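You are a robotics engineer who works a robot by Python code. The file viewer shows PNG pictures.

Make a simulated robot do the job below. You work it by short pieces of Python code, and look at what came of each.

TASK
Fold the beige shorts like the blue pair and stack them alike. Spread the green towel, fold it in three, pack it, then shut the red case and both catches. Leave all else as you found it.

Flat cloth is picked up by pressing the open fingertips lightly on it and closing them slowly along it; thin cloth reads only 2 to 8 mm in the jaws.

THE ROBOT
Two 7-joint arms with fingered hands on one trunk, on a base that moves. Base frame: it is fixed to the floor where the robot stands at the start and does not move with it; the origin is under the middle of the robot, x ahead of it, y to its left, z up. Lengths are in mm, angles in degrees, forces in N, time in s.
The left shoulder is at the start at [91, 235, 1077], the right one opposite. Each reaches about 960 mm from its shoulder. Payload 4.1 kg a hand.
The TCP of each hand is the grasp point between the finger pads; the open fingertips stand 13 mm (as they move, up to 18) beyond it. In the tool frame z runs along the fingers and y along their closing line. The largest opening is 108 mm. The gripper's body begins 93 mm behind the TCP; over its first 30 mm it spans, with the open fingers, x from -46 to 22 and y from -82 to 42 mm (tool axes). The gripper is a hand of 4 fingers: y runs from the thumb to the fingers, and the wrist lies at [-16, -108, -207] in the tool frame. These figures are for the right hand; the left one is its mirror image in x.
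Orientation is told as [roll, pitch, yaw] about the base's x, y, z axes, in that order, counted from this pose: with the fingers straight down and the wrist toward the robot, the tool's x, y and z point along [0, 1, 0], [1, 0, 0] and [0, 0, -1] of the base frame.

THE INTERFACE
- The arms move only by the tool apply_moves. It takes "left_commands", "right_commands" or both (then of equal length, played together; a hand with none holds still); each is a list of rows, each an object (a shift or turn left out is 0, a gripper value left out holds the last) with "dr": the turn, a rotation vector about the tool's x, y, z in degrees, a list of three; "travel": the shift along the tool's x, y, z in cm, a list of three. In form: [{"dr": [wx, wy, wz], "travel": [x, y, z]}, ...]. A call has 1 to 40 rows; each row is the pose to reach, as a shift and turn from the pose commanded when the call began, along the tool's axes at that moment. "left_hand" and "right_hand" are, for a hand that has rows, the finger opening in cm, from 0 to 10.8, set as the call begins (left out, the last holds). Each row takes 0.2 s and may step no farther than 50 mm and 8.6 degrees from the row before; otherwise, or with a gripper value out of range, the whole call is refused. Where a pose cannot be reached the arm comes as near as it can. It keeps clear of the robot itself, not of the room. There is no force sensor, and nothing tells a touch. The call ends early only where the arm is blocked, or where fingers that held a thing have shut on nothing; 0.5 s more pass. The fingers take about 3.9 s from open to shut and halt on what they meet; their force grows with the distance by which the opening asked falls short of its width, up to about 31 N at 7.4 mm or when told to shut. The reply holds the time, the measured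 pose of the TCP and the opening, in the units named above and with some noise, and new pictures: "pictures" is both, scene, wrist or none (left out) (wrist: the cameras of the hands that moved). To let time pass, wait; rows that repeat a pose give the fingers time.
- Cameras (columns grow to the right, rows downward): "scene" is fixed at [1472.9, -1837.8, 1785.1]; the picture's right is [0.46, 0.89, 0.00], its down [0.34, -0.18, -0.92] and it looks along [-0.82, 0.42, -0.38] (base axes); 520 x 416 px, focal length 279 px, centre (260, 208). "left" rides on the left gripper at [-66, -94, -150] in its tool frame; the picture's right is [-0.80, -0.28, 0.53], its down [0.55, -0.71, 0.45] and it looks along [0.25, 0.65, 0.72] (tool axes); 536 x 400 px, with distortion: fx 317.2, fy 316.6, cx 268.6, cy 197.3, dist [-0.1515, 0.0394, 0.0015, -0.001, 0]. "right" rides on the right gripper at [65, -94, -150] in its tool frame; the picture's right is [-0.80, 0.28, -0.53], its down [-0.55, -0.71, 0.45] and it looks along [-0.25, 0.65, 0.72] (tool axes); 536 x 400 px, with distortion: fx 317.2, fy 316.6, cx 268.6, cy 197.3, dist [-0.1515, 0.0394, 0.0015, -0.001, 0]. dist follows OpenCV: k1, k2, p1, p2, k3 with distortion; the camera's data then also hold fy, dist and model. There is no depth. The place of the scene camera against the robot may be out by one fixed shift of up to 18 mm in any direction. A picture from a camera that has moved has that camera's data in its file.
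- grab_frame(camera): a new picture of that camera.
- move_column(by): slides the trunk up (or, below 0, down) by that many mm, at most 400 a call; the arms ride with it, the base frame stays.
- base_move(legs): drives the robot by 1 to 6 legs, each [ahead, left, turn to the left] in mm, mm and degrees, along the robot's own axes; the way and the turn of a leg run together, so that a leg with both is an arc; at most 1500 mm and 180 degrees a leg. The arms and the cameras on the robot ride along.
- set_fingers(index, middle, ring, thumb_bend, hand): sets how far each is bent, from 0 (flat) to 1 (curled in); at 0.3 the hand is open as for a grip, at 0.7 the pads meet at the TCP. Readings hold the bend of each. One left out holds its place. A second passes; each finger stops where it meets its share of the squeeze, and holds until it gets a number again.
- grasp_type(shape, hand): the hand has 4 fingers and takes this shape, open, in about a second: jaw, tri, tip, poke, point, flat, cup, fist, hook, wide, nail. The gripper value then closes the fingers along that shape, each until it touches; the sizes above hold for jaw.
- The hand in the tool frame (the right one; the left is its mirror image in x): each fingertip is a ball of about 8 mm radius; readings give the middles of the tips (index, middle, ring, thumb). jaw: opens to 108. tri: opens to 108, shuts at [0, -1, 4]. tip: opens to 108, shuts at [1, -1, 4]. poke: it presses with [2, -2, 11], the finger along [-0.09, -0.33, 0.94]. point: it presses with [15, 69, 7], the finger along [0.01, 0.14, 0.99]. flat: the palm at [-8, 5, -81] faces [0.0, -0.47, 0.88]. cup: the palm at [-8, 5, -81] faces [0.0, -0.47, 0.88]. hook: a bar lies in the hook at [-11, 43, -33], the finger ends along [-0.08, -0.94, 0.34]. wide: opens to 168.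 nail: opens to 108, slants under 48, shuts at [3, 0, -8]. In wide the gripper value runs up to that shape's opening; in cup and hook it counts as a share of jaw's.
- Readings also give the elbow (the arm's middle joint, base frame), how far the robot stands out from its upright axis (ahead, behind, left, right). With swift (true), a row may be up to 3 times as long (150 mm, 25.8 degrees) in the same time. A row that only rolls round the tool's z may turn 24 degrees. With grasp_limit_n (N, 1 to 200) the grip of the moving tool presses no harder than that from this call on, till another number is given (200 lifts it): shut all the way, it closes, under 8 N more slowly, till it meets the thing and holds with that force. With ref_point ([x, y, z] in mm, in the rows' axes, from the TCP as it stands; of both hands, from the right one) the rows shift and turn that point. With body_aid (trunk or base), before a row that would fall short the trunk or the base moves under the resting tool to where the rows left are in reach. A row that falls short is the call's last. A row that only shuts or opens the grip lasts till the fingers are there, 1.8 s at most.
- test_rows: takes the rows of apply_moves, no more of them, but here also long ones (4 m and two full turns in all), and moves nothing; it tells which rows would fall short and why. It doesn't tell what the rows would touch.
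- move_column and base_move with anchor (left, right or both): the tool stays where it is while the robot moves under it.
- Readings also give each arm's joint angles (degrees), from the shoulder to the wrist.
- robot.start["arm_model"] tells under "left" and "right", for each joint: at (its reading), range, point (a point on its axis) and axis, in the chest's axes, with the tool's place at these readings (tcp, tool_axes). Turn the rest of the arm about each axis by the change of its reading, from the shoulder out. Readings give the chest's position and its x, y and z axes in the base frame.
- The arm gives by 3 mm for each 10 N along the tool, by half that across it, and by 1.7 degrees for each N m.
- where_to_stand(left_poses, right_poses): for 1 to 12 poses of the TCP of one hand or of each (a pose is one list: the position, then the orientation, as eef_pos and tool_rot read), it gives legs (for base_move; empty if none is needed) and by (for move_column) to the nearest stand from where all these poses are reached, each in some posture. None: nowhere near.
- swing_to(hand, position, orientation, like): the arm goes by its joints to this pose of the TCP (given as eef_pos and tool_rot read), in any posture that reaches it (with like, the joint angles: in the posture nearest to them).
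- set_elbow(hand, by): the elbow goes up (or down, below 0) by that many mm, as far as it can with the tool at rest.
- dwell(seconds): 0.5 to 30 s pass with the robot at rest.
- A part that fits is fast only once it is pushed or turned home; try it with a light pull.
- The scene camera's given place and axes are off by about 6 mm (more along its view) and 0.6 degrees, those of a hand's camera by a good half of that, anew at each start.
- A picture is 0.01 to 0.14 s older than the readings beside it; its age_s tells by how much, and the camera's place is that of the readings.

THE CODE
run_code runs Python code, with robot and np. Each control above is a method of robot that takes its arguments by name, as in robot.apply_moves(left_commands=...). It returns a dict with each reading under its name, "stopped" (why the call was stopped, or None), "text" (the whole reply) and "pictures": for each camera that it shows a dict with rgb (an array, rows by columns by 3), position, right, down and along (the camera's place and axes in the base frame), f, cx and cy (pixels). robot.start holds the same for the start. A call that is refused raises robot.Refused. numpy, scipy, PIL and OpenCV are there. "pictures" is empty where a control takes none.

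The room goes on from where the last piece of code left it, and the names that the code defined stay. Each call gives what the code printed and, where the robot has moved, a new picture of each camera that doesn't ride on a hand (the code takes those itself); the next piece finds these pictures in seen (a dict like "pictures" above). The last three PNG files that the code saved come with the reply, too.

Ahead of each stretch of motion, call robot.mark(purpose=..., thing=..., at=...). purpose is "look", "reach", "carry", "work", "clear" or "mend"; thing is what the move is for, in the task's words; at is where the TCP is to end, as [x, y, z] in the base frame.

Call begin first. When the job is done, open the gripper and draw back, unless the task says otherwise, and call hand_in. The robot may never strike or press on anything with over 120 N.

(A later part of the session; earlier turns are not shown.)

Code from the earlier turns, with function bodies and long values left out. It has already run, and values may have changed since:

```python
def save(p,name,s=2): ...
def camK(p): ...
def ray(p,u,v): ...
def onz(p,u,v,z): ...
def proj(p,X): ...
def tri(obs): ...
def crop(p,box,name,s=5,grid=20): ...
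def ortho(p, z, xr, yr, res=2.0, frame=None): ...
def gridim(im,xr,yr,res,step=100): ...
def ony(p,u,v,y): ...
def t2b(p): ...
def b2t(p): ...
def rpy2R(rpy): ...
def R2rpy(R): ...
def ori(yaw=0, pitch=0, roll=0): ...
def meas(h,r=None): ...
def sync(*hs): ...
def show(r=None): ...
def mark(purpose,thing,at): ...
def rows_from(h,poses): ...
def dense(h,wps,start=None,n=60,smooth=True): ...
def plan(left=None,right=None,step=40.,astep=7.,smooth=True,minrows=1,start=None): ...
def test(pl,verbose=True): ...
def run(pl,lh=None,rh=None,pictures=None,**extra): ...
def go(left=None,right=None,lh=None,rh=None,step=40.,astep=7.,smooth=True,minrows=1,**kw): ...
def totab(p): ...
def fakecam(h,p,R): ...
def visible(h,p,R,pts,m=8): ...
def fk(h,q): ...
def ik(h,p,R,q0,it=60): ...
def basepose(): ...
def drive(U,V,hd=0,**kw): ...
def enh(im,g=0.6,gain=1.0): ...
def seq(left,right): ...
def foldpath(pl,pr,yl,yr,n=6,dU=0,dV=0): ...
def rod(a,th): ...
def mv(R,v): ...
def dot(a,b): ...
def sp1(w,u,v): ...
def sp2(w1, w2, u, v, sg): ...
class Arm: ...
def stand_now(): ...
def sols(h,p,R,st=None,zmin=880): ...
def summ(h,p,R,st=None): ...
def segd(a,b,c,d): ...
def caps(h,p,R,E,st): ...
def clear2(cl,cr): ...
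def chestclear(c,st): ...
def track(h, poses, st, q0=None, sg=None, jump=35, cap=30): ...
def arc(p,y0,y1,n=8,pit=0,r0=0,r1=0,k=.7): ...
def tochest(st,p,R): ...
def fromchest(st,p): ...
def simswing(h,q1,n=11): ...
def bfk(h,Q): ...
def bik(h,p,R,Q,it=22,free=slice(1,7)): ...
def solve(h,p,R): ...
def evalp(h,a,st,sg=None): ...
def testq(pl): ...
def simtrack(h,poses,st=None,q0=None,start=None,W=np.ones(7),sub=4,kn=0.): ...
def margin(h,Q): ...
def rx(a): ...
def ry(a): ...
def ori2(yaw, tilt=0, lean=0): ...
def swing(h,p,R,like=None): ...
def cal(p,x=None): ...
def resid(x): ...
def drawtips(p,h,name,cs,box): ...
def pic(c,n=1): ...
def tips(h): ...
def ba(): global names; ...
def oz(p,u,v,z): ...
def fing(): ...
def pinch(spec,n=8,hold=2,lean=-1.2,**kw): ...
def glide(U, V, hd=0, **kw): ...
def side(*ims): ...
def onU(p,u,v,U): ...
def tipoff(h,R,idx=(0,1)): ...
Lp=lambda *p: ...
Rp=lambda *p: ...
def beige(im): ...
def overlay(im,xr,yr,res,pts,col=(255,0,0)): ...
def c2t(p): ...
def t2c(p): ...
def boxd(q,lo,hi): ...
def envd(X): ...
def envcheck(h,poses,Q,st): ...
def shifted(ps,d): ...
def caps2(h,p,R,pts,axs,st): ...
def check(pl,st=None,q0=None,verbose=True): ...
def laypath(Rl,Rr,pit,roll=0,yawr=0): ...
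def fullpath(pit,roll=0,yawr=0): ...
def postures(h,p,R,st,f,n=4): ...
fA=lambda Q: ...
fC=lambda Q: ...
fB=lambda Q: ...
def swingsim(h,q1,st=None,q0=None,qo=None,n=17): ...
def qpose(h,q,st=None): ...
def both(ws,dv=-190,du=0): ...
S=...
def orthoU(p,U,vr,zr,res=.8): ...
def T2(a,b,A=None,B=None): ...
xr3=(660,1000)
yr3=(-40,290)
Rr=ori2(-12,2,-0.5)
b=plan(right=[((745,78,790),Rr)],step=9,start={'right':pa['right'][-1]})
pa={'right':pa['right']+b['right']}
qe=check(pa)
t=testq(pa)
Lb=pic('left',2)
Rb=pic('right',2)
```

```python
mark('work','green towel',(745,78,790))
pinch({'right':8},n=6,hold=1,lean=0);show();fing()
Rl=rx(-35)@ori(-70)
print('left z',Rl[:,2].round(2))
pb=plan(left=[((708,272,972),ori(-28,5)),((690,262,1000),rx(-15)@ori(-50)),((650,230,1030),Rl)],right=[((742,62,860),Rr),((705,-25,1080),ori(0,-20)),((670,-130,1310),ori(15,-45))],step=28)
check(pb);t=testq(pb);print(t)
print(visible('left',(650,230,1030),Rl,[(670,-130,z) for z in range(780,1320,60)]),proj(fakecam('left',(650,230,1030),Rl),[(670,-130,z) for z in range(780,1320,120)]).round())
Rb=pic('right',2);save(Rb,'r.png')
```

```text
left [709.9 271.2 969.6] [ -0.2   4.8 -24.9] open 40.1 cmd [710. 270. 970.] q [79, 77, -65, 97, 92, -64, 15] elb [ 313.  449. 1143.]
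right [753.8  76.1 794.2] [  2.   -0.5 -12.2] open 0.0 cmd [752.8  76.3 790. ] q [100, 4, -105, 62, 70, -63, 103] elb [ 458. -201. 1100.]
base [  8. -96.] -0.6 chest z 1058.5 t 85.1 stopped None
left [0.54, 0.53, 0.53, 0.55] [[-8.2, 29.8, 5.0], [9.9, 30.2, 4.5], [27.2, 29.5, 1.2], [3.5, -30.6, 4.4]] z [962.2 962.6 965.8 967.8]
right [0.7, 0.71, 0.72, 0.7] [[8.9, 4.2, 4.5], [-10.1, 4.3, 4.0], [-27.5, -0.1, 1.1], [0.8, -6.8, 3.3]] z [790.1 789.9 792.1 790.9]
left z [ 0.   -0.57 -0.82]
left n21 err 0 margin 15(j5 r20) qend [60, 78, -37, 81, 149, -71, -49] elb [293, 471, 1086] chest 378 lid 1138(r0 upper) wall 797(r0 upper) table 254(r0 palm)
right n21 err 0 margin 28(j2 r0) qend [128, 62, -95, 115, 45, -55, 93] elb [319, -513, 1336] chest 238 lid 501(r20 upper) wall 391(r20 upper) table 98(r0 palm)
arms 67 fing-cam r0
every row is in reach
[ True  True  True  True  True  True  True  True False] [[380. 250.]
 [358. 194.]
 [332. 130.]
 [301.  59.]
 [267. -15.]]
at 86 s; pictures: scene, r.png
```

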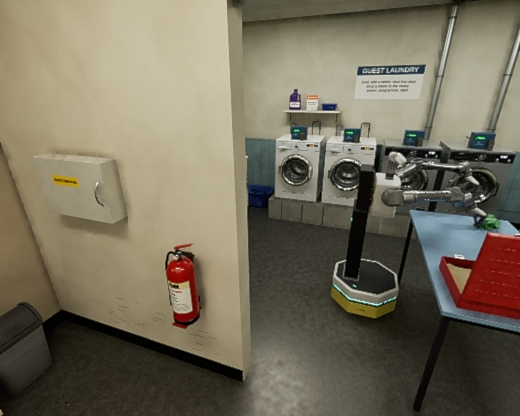

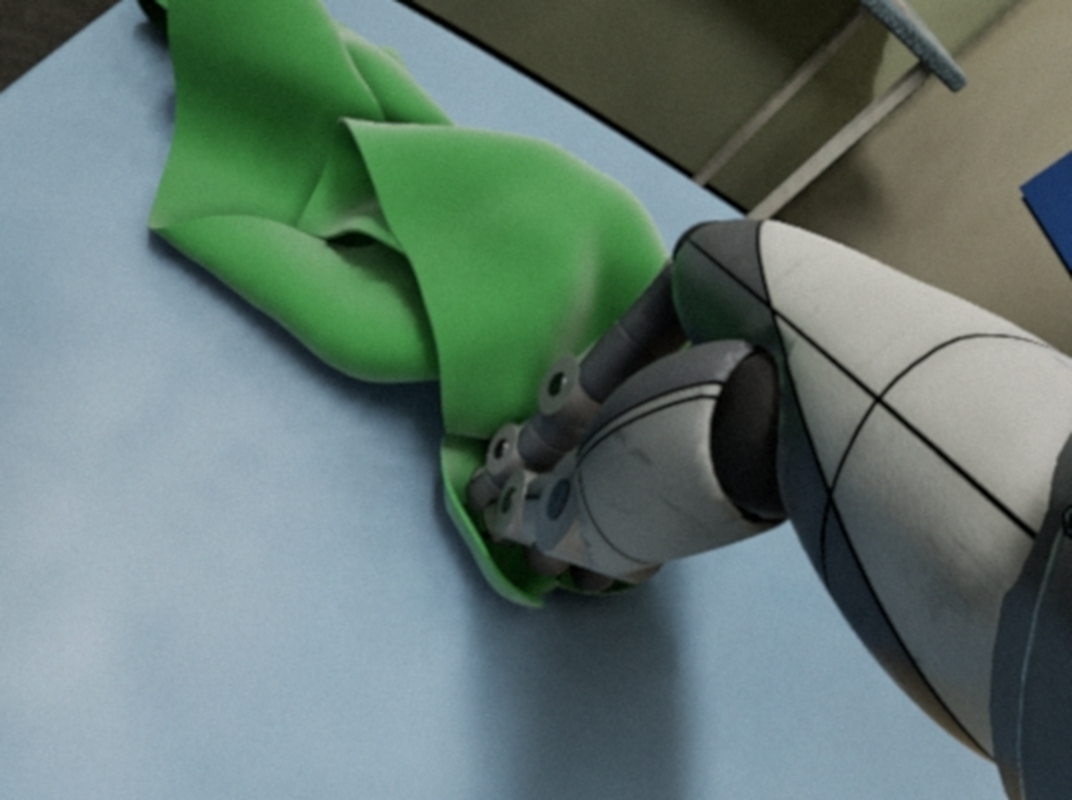

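```python
Lb=pic('left',3);Rb=pic('right',3)
q=dict(Lb);q['rgb']=enh(Lb['rgb'],.8,1.2);crop(q,(360,80,500,190),'a.png',s=8)
q=dict(Rb);q['rgb']=enh(Rb['rgb'],.6,1.8);crop(q,(200,190,350,320),'b.png',s=7)
print(tips('right').round(1),proj(Rb,tips('right')).round())
```

```text
[[759.9  84.1 790.1]
 [756.   65.5 789.9]
 [748.   49.3 792.1]
 [747.4  78.5 790.9]] [[252. 246.]
 [278. 261.]
 [301. 279.]
 [259. 267.]]
at 86 s; pictures: a.png, b.png
```

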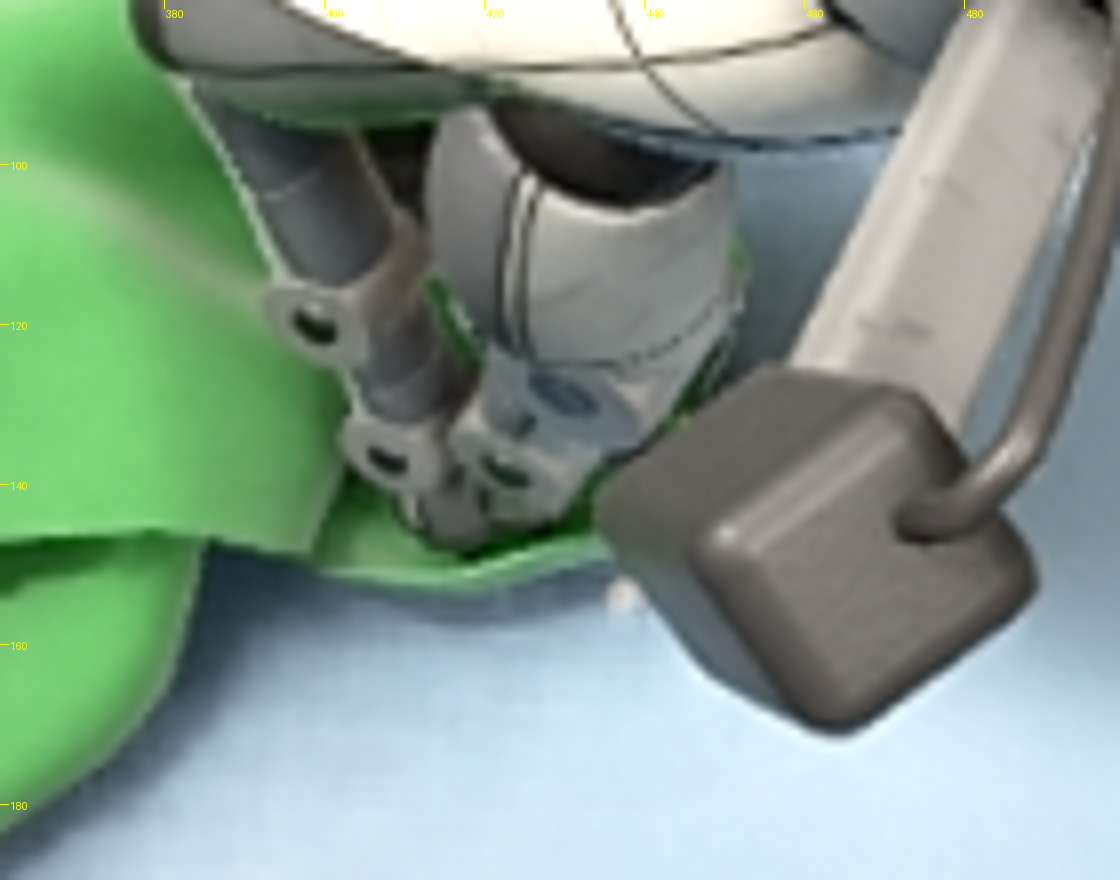

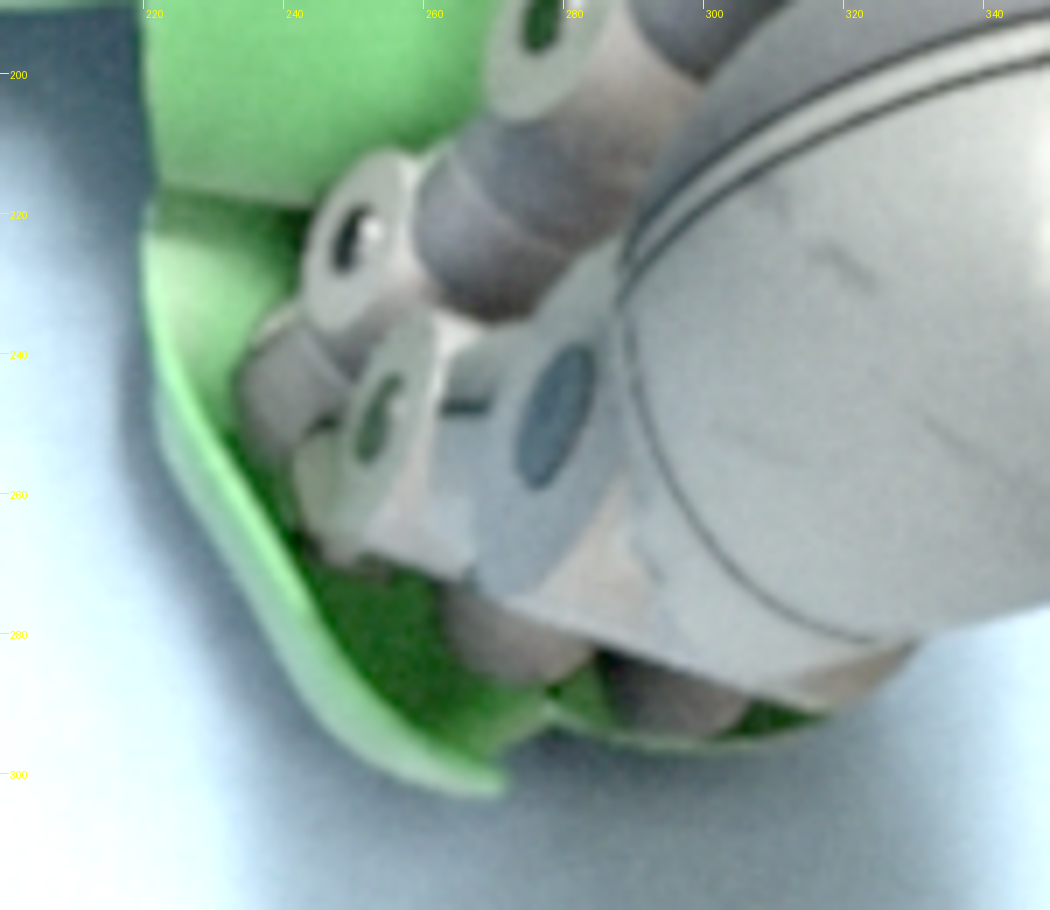

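```python
Rr=ori2(-12,2,-2.5)
mark('mend','green towel',(752,76,812))
a=plan(right=[((753,76,808),Rr)],step=9);b=plan(right=[((752,76,812),Rr)],minrows=7,start={'right':a['right'][-1]})
run(a);run(b,rh=5.0);show();fing()
Lb=pic('left',2);Rb=pic('right',2)
q=dict(Rb);q['rgb']=enh(Rb['rgb'],.7,1.5);crop(q,(170,160,350,360),'b.png',s=5)
xr3=(680,860);yr3=(0,160)
side(gridim(ortho(Lb,782,xr3,yr3,.3),xr3,yr3,.3,20),gridim(enh(ortho(Rb,782,xr3,yr3,.3),.8,1.4),xr3,yr3,.3,20)).save('o.png');print(tips('right').round(1))
```

```text
left [710.2 271.5 969.3] [ -0.3   4.8 -24.9] open 40.1 cmd [710. 270. 970.] q [79, 77, -65, 97, 92, -64, 15] elb [ 313.  449. 1143.]
right [752.5  74.7 811.6] [  1.9  -2.5 -12.1] open 50.0 cmd [752.  76. 812.] q [102, 6, -106, 66, 69, -64, 106] elb [ 458. -205. 1119.]
base [  8. -96.] -0.6 chest z 1059.2 t 90.3 stopped None
left [0.54, 0.53, 0.53, 0.55] [[-8.2, 29.8, 5.0], [9.9, 30.2, 4.5], [27.2, 29.5, 1.2], [3.5, -30.6, 4.4]] z [961.9 962.2 965.5 967.5]
right [0.51, 0.51, 0.52, 0.51] [[7.1, 33.3, 4.3], [-10.2, 33.6, 4.1], [-27.5, 32.4, -0.1], [-3.2, -33.3, 3.2]] z [809.  808.6 812.2 806.8]
[[786.8  74.8 809. ]
 [783.4  57.8 808.6]
 [778.5  41.1 812.2]
 [719.5  78.7 806.8]]
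at 90 s; pictures: scene, b.png, o.png
```

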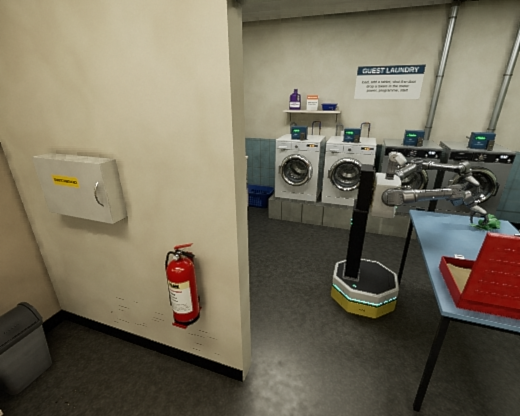

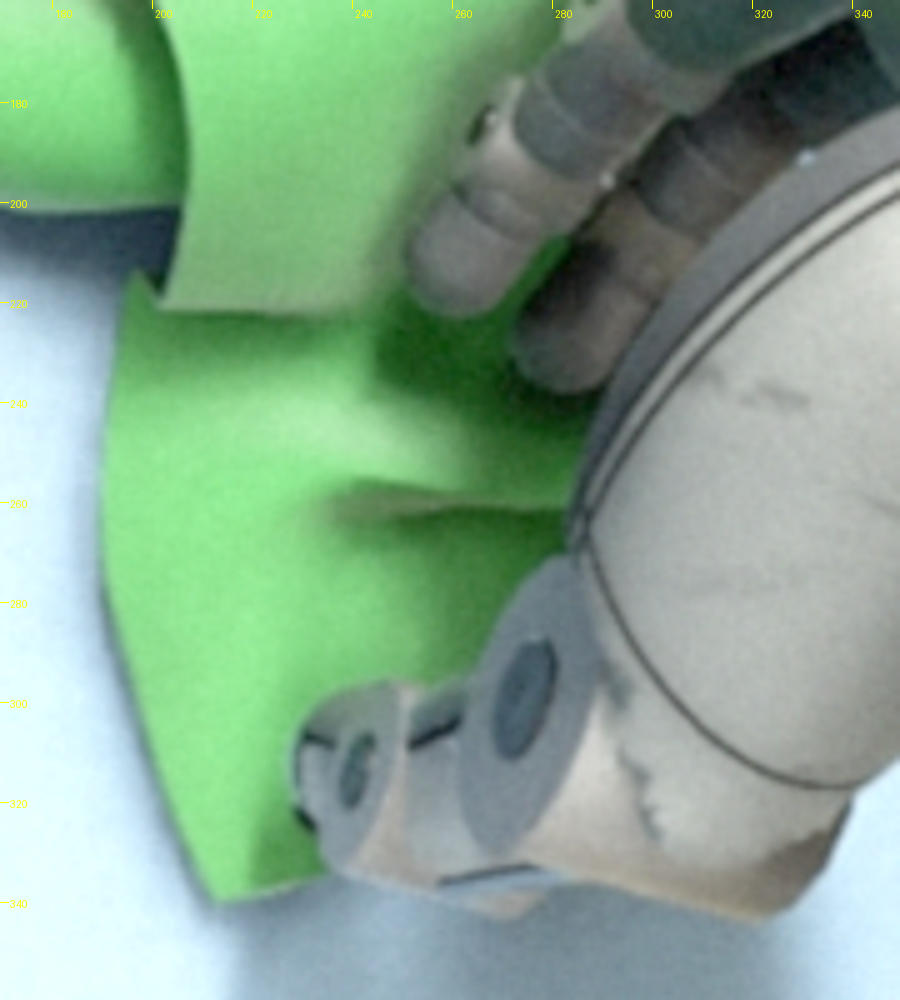

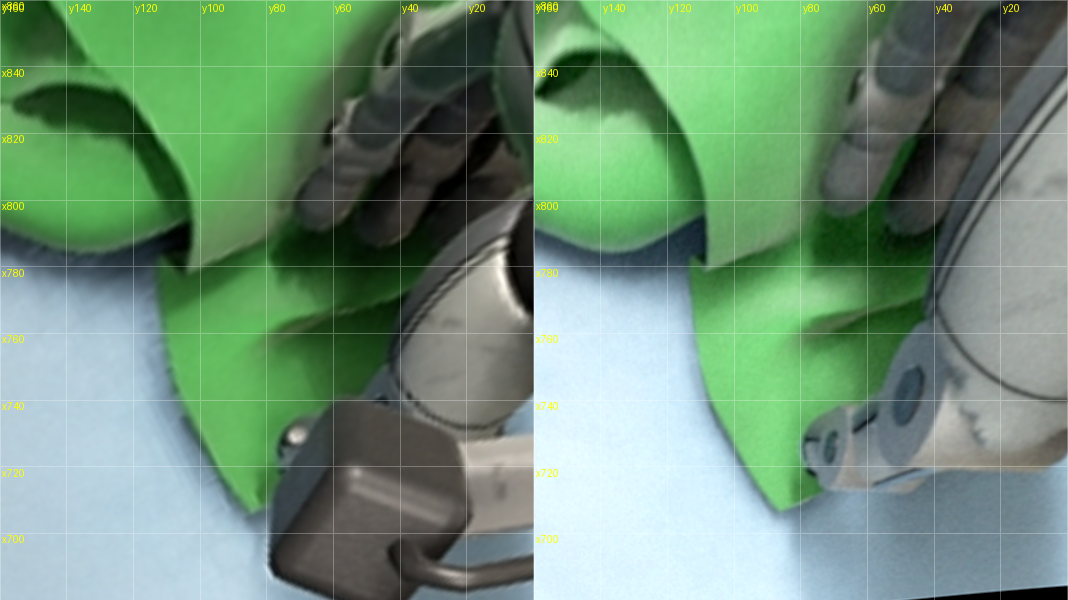

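```python
Rr=ori2(-12,2,-2.2)
mark('mend','green towel',(746,79,789))
go(right=[((746,79,805),Rr),((746,79,789),Rr)],rh=4.3,step=7);show();fing()
pinch({'right':0},n=1,hold=0,lean=0);show();fing()
Rb=pic('right',2)
q=dict(Rb);q['rgb']=enh(Rb['rgb'],.7,1.5);crop(q,(170,160,350,360),'b.png',s=5)
```

```text
left [709.5 271.4 969.8] [ -0.2   4.8 -24.9] open 40.1 cmd [710. 270. 970.] q [79, 77, -65, 97, 92, -64, 15] elb [ 313.  449. 1143.]
right [746.2  77.8 793.9] [  2.   -2.2 -12.1] open 44.4 cmd [746.  79. 789.] q [101, 5, -106, 66, 68, -63, 107] elb [ 458. -203. 1107.]
base [  8. -96.] -0.6 chest z 1059.4 t 91.5 stopped None
left [0.54, 0.53, 0.53, 0.55] [[-8.2, 29.8, 5.0], [9.9, 30.2, 4.5], [27.2, 29.5, 1.2], [3.5, -30.6, 4.4]] z [962.4 962.8 966.  968. ]
right [0.54, 0.55, 0.54, 0.52] [[9.1, 28.1, 4.0], [-10.5, 29.2, 4.2], [-28.2, 28.8, -0.5], [-2.2, -29.4, 2.0]] z [791.3 790.5 794.5 790.7]
left [709.6 271.2 969.9] [ -0.2   4.8 -24.9] open 40.1 cmd [710. 270. 970.] q [79, 77, -65, 97, 92, -64, 15] elb [ 313.  449. 1143.]
right [745.9  77.3 792.5] [  2.   -2.5 -12.1] open 0.0 cmd [746.  79. 789.] q [100, 5, -106, 66, 67, -63, 108] elb [ 458. -204. 1106.]
base [  8. -96.] -0.6 chest z 1059.2 t 94.4 stopped None
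left [0.54, 0.53, 0.53, 0.55] [[-8.2, 29.8, 5.0], [9.9, 30.2, 4.5], [27.2, 29.5, 1.2], [3.5, -30.6, 4.4]] z [962.5 962.9 966.1 968.1]
right [0.7, 0.74, 0.72, 0.7] [[9.7, 2.8, 4.1], [-10.1, -5.9, -0.1], [-28.2, -0.1, 0.6], [1.8, -2.1, -0.4]] z [788.9 792.  790.9 792.9]
at 94 s; pictures: scene, b.png
```

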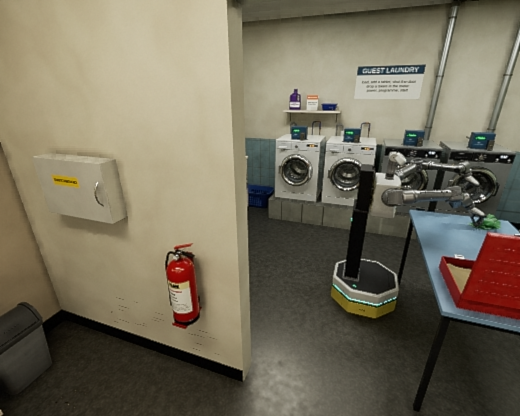

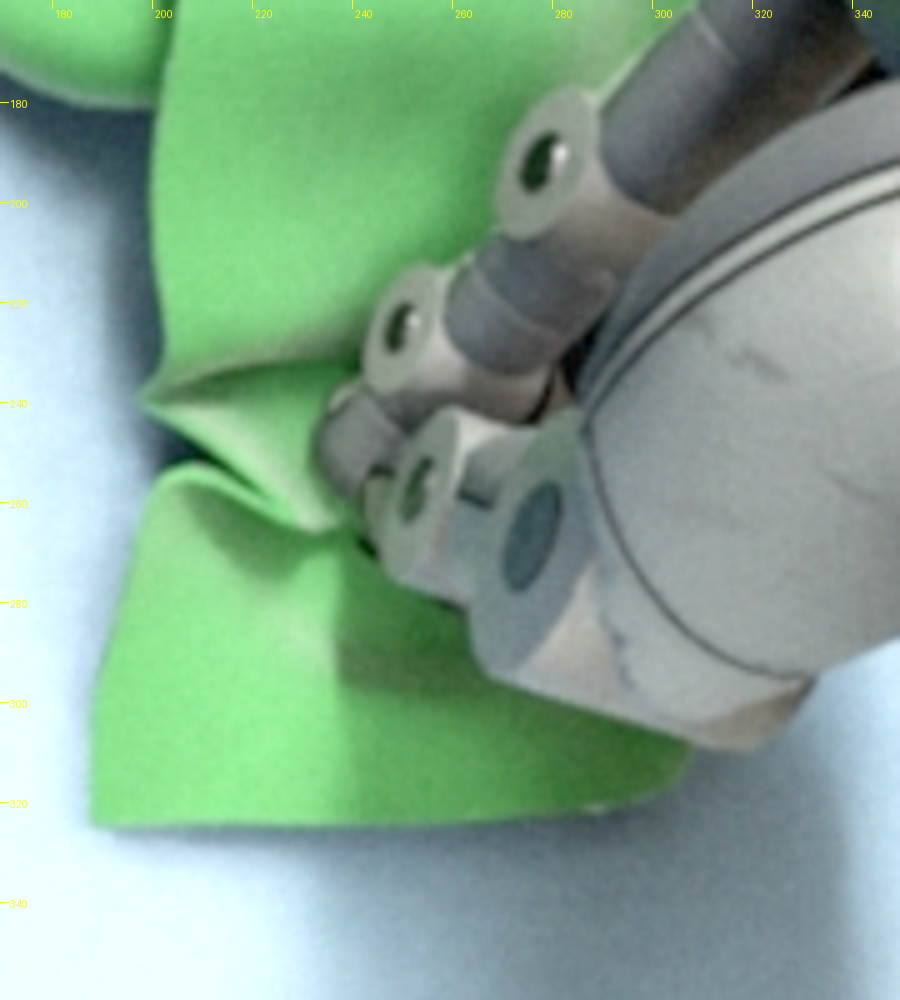

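```python
mark('mend','green towel',(742,82,822))
run(plan(right=[((745,79,812),Rr)],step=12));run(plan(right=[((738,84,824),Rr)],minrows=7),rh=5.0);show();fing()
Lb=pic('left',2);Rb=pic('right',2)
q=dict(Rb);q['rgb']=enh(Rb['rgb'],.7,1.5);crop(q,(130,160,350,380),'b.png',s=5)
xr3=(670,850);yr3=(0,160)
side(gridim(ortho(Lb,782,xr3,yr3,.3),xr3,yr3,.3,20),gridim(enh(ortho(Rb,782,xr3,yr3,.3),.8,1.4),xr3,yr3,.3,20)).save('o.png');print(tips('right').round(1))
```

```text
left [710.2 271.5 969.3] [ -0.3   4.8 -24.9] open 40.1 cmd [710. 270. 970.] q [79, 77, -65, 97, 92, -64, 15] elb [ 313.  449. 1143.]
right [738.1  82.5 824.3] [  1.9  -2.4 -12.1] open 49.0 cmd [738.  84. 824.] q [104, 6, -105, 69, 70, -65, 108] elb [ 456. -206. 1131.]
base [  8. -96.] -0.6 chest z 1058.9 t 97.3 stopped None
left [0.54, 0.53, 0.53, 0.55] [[-8.2, 29.8, 5.0], [9.9, 30.2, 4.5], [27.2, 29.5, 1.2], [3.5, -30.6, 4.4]] z [961.9 962.2 965.5 967.5]
right [0.51, 0.51, 0.51, 0.52] [[8.9, 32.0, 4.8], [-10.2, 33.7, 5.0], [-28.5, 33.0, 1.1], [-3.8, -31.9, 2.8]] z [821.1 820.4 823.6 820. ]
[[771.4  84.6 821.1]
 [769.1  65.6 820.4]
 [764.4  47.8 823.6]
 [706.2  85.6 820. ]]
at 97 s; pictures: scene, b.png, o.png
```

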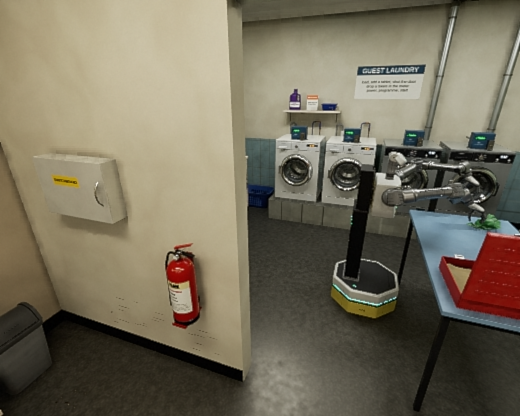

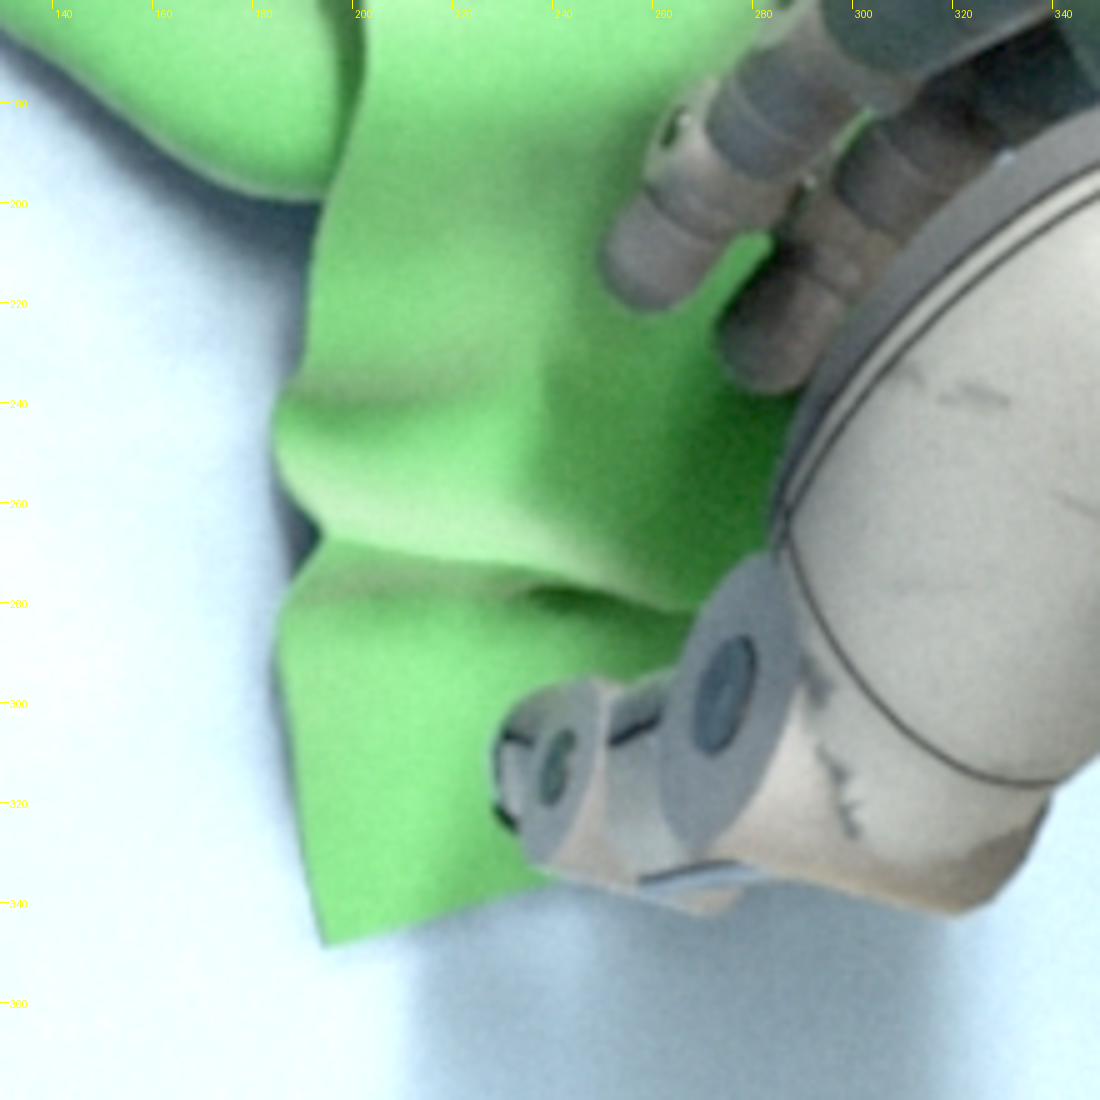

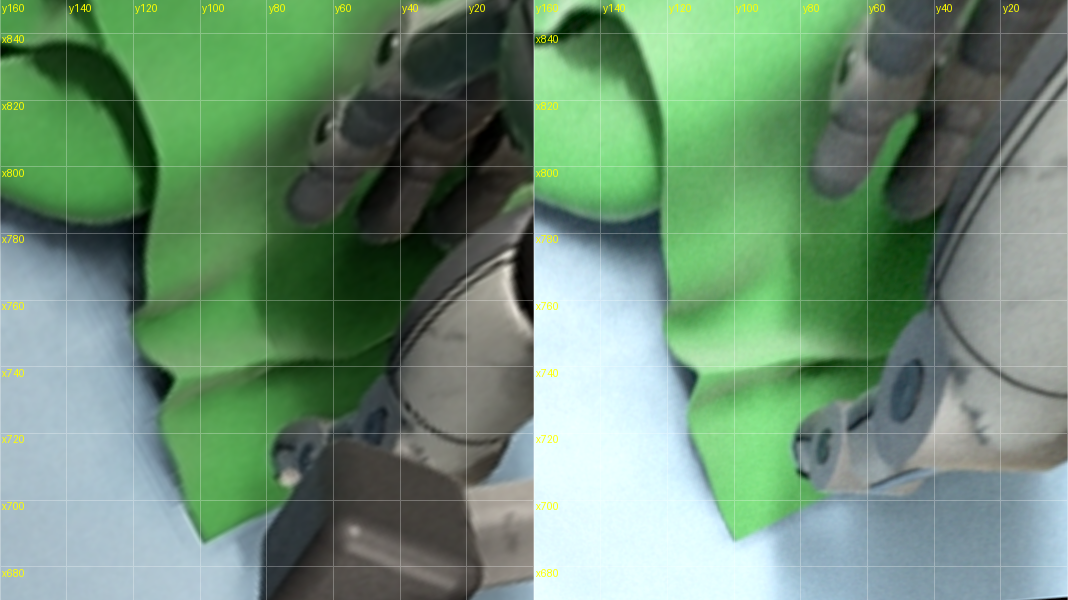

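```python
Rr=ori2(-12,2,-4)
mark('mend','green towel',(731,86,788))
go(right=[((731,86,806),Rr),((731,86,788),Rr)],rh=4.5,step=9);show();fing()
pinch({'right':14},n=7,hold=2,lean=0);show();fing()
Rb=pic('right',2)
q=dict(Rb);q['rgb']=enh(Rb['rgb'],.7,1.5);crop(q,(170,160,350,360),'b.png',s=5)
```

```text
left [709.3 271.3 969.8] [ -0.2   4.8 -24.9] open 40.1 cmd [710. 270. 970.] q [79, 77, -65, 97, 92, -64, 15] elb [ 313.  449. 1143.]
right [730.3  84.7 794.6] [  1.8  -3.5 -12.1] open 46.6 cmd [731.  86. 788.] q [101, 5, -106, 69, 66, -65, 111] elb [ 457. -202. 1112.]
base [  8. -96.] -0.6 chest z 1059.2 t 98.8 stopped None
left [0.54, 0.53, 0.53, 0.55] [[-8.2, 29.8, 5.0], [9.9, 30.2, 4.5], [27.2, 29.5, 1.2], [3.5, -30.6, 4.4]] z [962.4 962.8 966.  968. ]
right [0.53, 0.53, 0.54, 0.52] [[9.1, 30.2, 4.2], [-10.0, 30.5, 4.1], [-27.2, 29.8, 1.2], [-2.7, -29.7, 2.0]] z [792.5 792.1 794.4 790.7]
left [709.5 271.2 969.8] [ -0.2   4.8 -24.9] open 40.1 cmd [710. 270. 970.] q [79, 77, -65, 97, 93, -64, 14] elb [ 314.  448. 1142.]
right [744.8  82.  794.6] [  1.8  -3.8 -12.1] open 0.0 cmd [744.7  83.1 788. ] q [101, 4, -108, 66, 67, -63, 109] elb [ 455. -198. 1108.]
base [  8. -96.] -0.6 chest z 1057.7 t 101.1 stopped None
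left [0.54, 0.53, 0.53, 0.55] [[-8.2, 29.8, 5.0], [9.9, 30.2, 4.5], [27.2, 29.5, 1.2], [3.5, -30.6, 4.4]] z [962.4 962.8 966.  968. ]
right [0.71, 0.71, 0.72, 0.68] [[9.1, 0.6, 4.4], [-10.3, -0.3, 4.3], [-28.2, 0.1, -0.1], [-0.4, -11.9, 3.1]] z [790.5 790.  793.8 790.7]
at 101 s; pictures: scene, b.png
```

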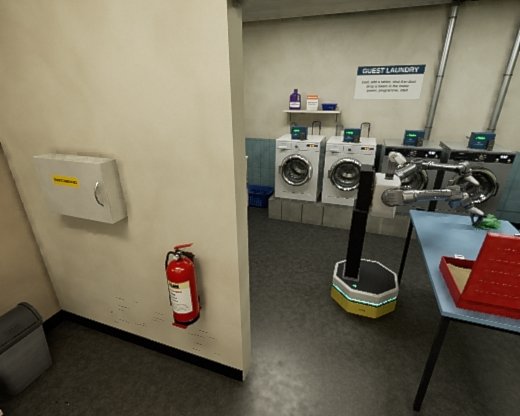

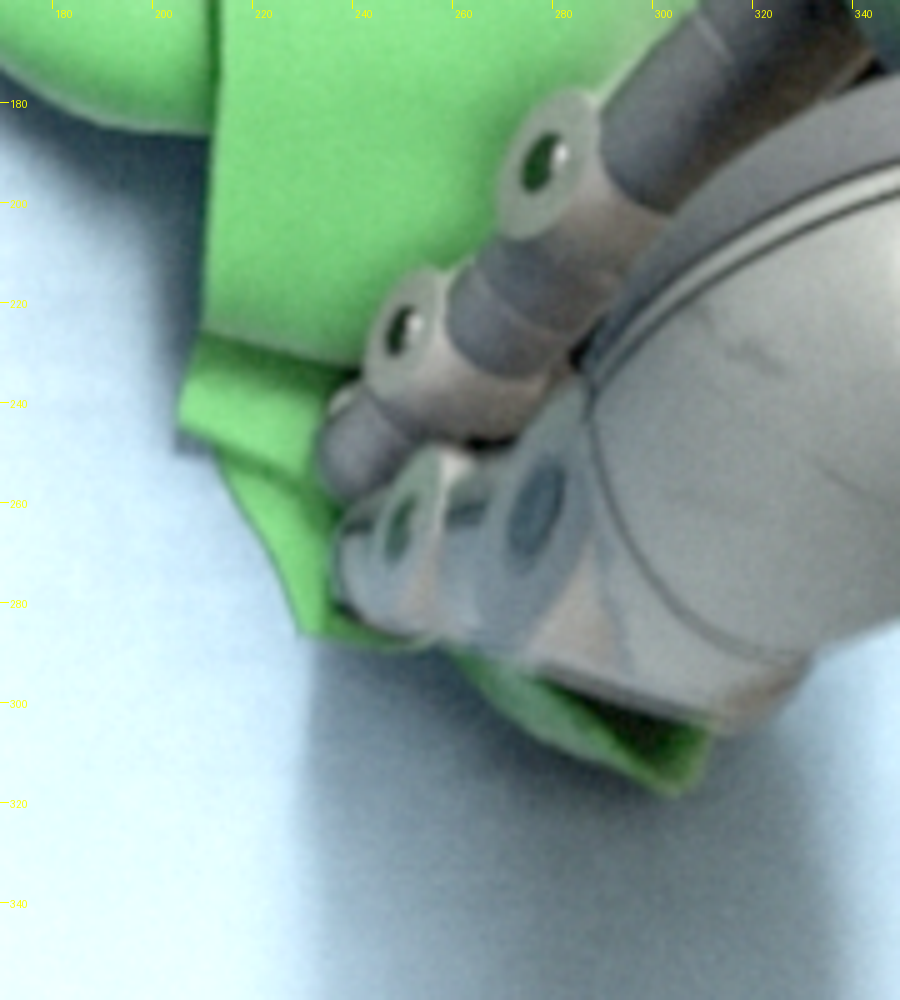

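```python
mark('mend','green towel',(745,83,825))
go(right=[((745,83,825),Rr)],step=12);show();fing()
Lb=pic('left',2);Rb=pic('right',2)
q=dict(Rb);q['rgb']=enh(Rb['rgb'],.7,1.5);crop(q,(130,160,350,380),'b.png',s=5)
q=dict(Lb);q['rgb']=enh(Lb['rgb'],.8,1.2);crop(q,(340,70,520,200),'a.png',s=6)
```

```text
left [710.2 271.5 969.4] [ -0.3   4.8 -24.9] open 40.1 cmd [710. 270. 970.] q [79, 77, -65, 97, 93, -64, 15] elb [ 313.  449. 1142.]
right [745.1  81.8 825.3] [  1.9  -4.1 -12.1] open 0.0 cmd [745.  83. 825.] q [104, 6, -105, 68, 68, -65, 108] elb [ 456. -205. 1128.]
base [  8. -96.] -0.6 chest z 1057.7 t 102.9 stopped None
left [0.54, 0.53, 0.53, 0.55] [[-8.2, 29.8, 5.0], [9.9, 30.2, 4.5], [27.2, 29.5, 1.2], [3.5, -30.6, 4.4]] z [962.  962.3 965.6 967.6]
right [0.68, 0.73, 0.71, 0.7] [[9.3, 7.2, 5.4], [-11.2, -2.0, 0.8], [-28.3, 4.0, -0.1], [1.8, -0.3, 1.5]] z [820.7 824.  824.7 823.8]
at 103 s; pictures: scene, b.png, a.png
```

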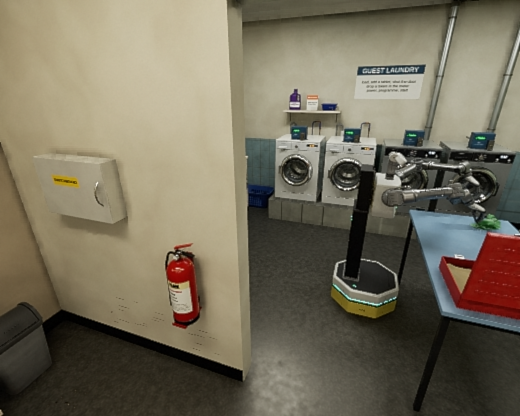

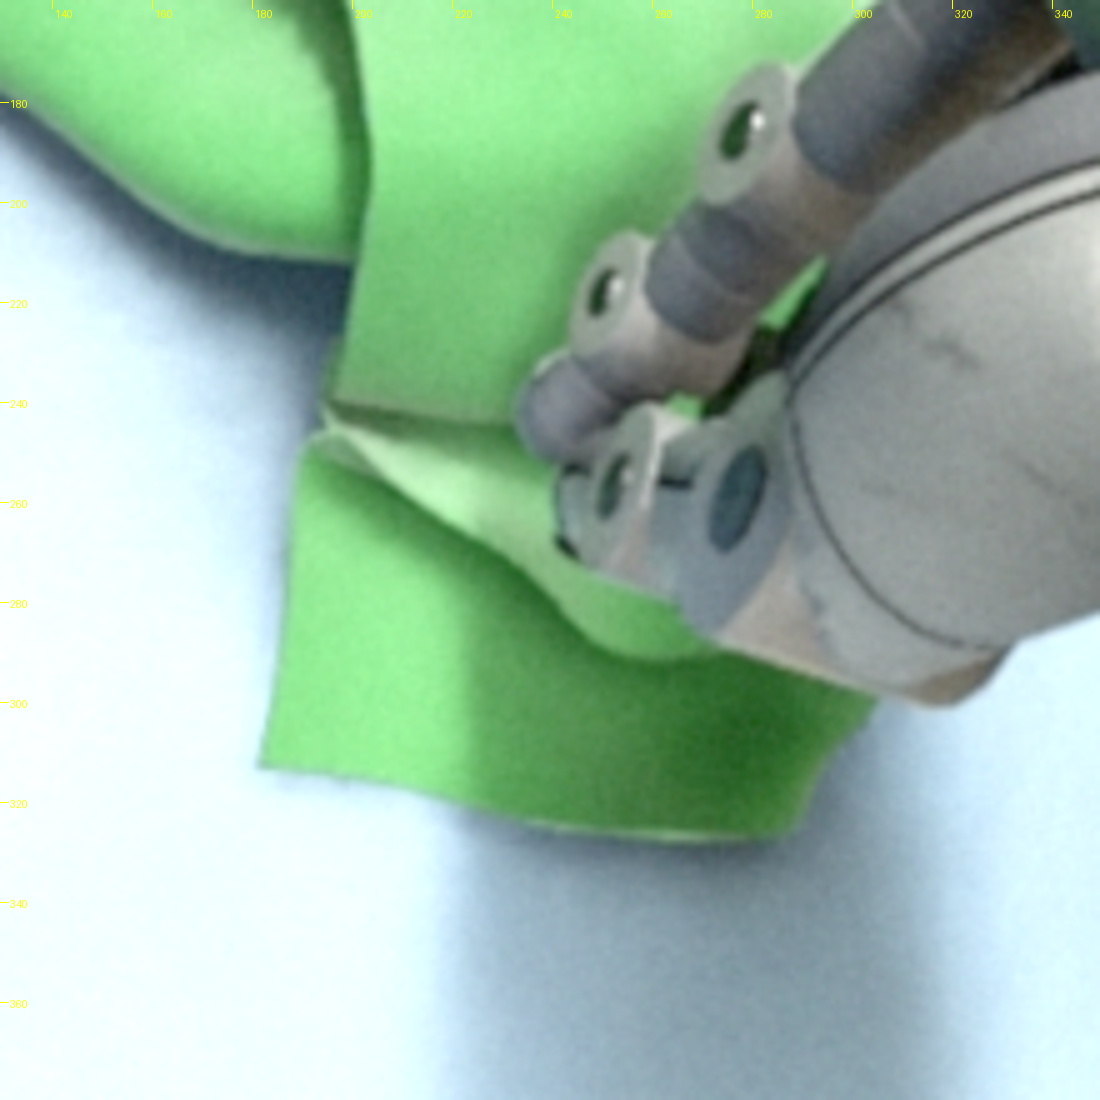

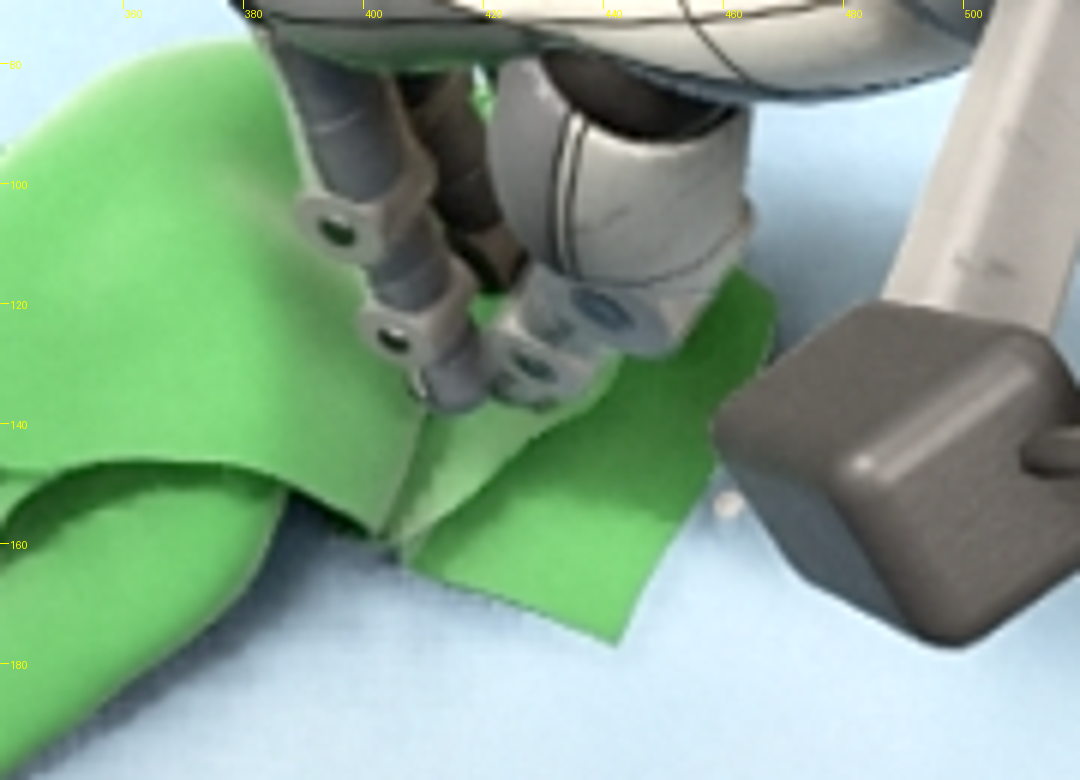

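```python
print(tri([(Lb,442,176.5),(Rb,181.5,312.5)]))
xr3=(670,850);yr3=(0,160)
side(gridim(ortho(Lb,782,xr3,yr3,.3),xr3,yr3,.3,20),gridim(enh(ortho(Rb,782,xr3,yr3,.3),.8,1.4),xr3,yr3,.3,20)).save('o.png')
```

```text
(array([712.09913551, 113.7280661 , 791.04697455]), [0.16924428907746328, 0.16924428907761951])
at 103 s; pictures: o.png
```

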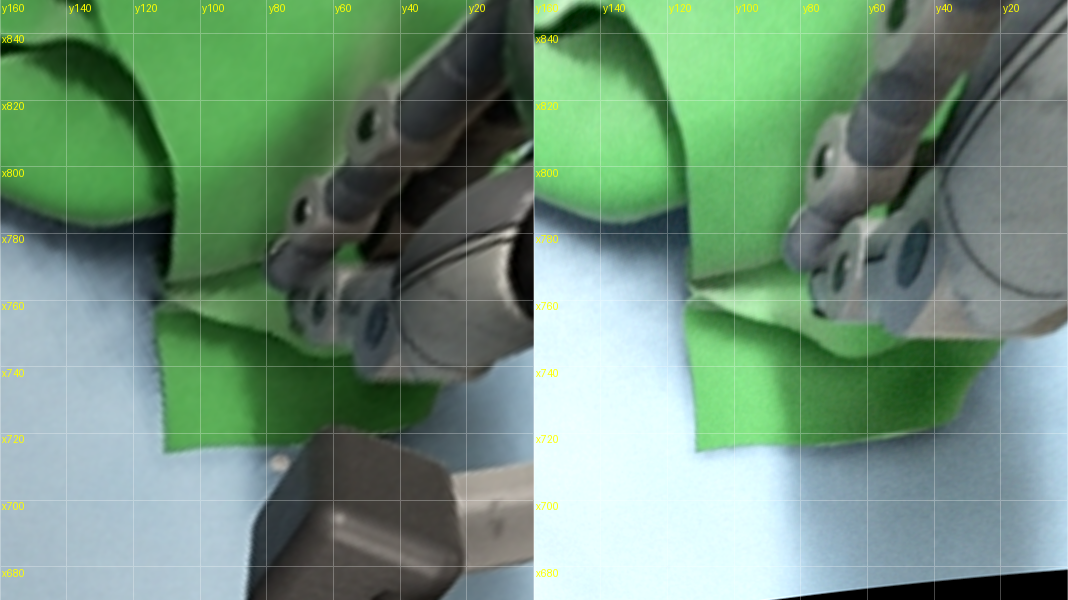

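```python
def at_tip(h,R,pos,tool): return (np.array(pos,float)-R@np.array(tool,float),R)
TH50=(-3.2,-32.5,2.5)
Ra_=ori2(-15,2,-10);Rb_=ori2(5,2,-9)
a=plan(right=[at_tip('right',Ra_,(727,99,812),TH50)],minrows=7)
b=plan(right=[at_tip('right',Ra_,(727,99,788.5),TH50)],step=10,start={'right':a['right'][-1]})
c=plan(right=[at_tip('right',Rb_,(610,45,788.5),TH50)],step=16,start={'right':b['right'][-1]})
pl={'right':a['right']+b['right']+c['right']};check(pl);t=testq(pl);print(t)
if t.startswith('every'):
    mark('mend','green towel',pl['right'][-1][0])
    run(pl,rh=5.0);show();fing()
    Lb=pic('left',2);Rb=pic('right',2);save(Lb,'l.png');save(Rb,'r.png')
    xr3=(570,960);yr3=(-80,260)
    side(gridim(ortho(Lb,782,xr3,yr3,.6),xr3,yr3,.6,50),gridim(enh(ortho(Rb,782,xr3,yr3,.6),.8,1.4),xr3,yr3,.6,50)).save('o.png')
```

```text
right n18 err 0 margin 22(j2 r9) qend [104, 17, -112, 101, 45, -63, 124] elb [470, -279, 1154] chest 252 lid 680(r17 upper) wall 379(r17 upper) table 73(r9 palm)
arms 41 fing-cam r6
every row is in reach
left [710.  271.2 969.7] [ -0.3   4.8 -24.9] open 40.1 cmd [710. 270. 970.] q [79, 77, -65, 97, 93, -64, 14] elb [ 313.  449. 1142.]
right [642.1  49.2 799. ] [ 2.  -8.9  4.8] open 50.3 cmd [641.3  50.9 796.2] q [105, 18, -112, 102, 45, -63, 125] elb [ 468. -282. 1160.]
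base [  8. -96.] -0.6 chest z 1057.3 t 107.3 stopped None
left [0.54, 0.53, 0.53, 0.55] [[-8.2, 29.8, 5.0], [9.9, 30.2, 4.5], [27.2, 29.5, 1.2], [3.5, -30.6, 4.4]] z [962.3 962.6 965.9 967.9]
right [0.52, 0.51, 0.52, 0.51] [[8.5, 32.3, 3.5], [-10.0, 33.4, 5.2], [-28.6, 32.4, 0.3], [-3.3, -32.7, 2.9]] z [800.8 798.7 802.7 791. ]
at 108 s; pictures: scene, l.png, r.png, o.png
```

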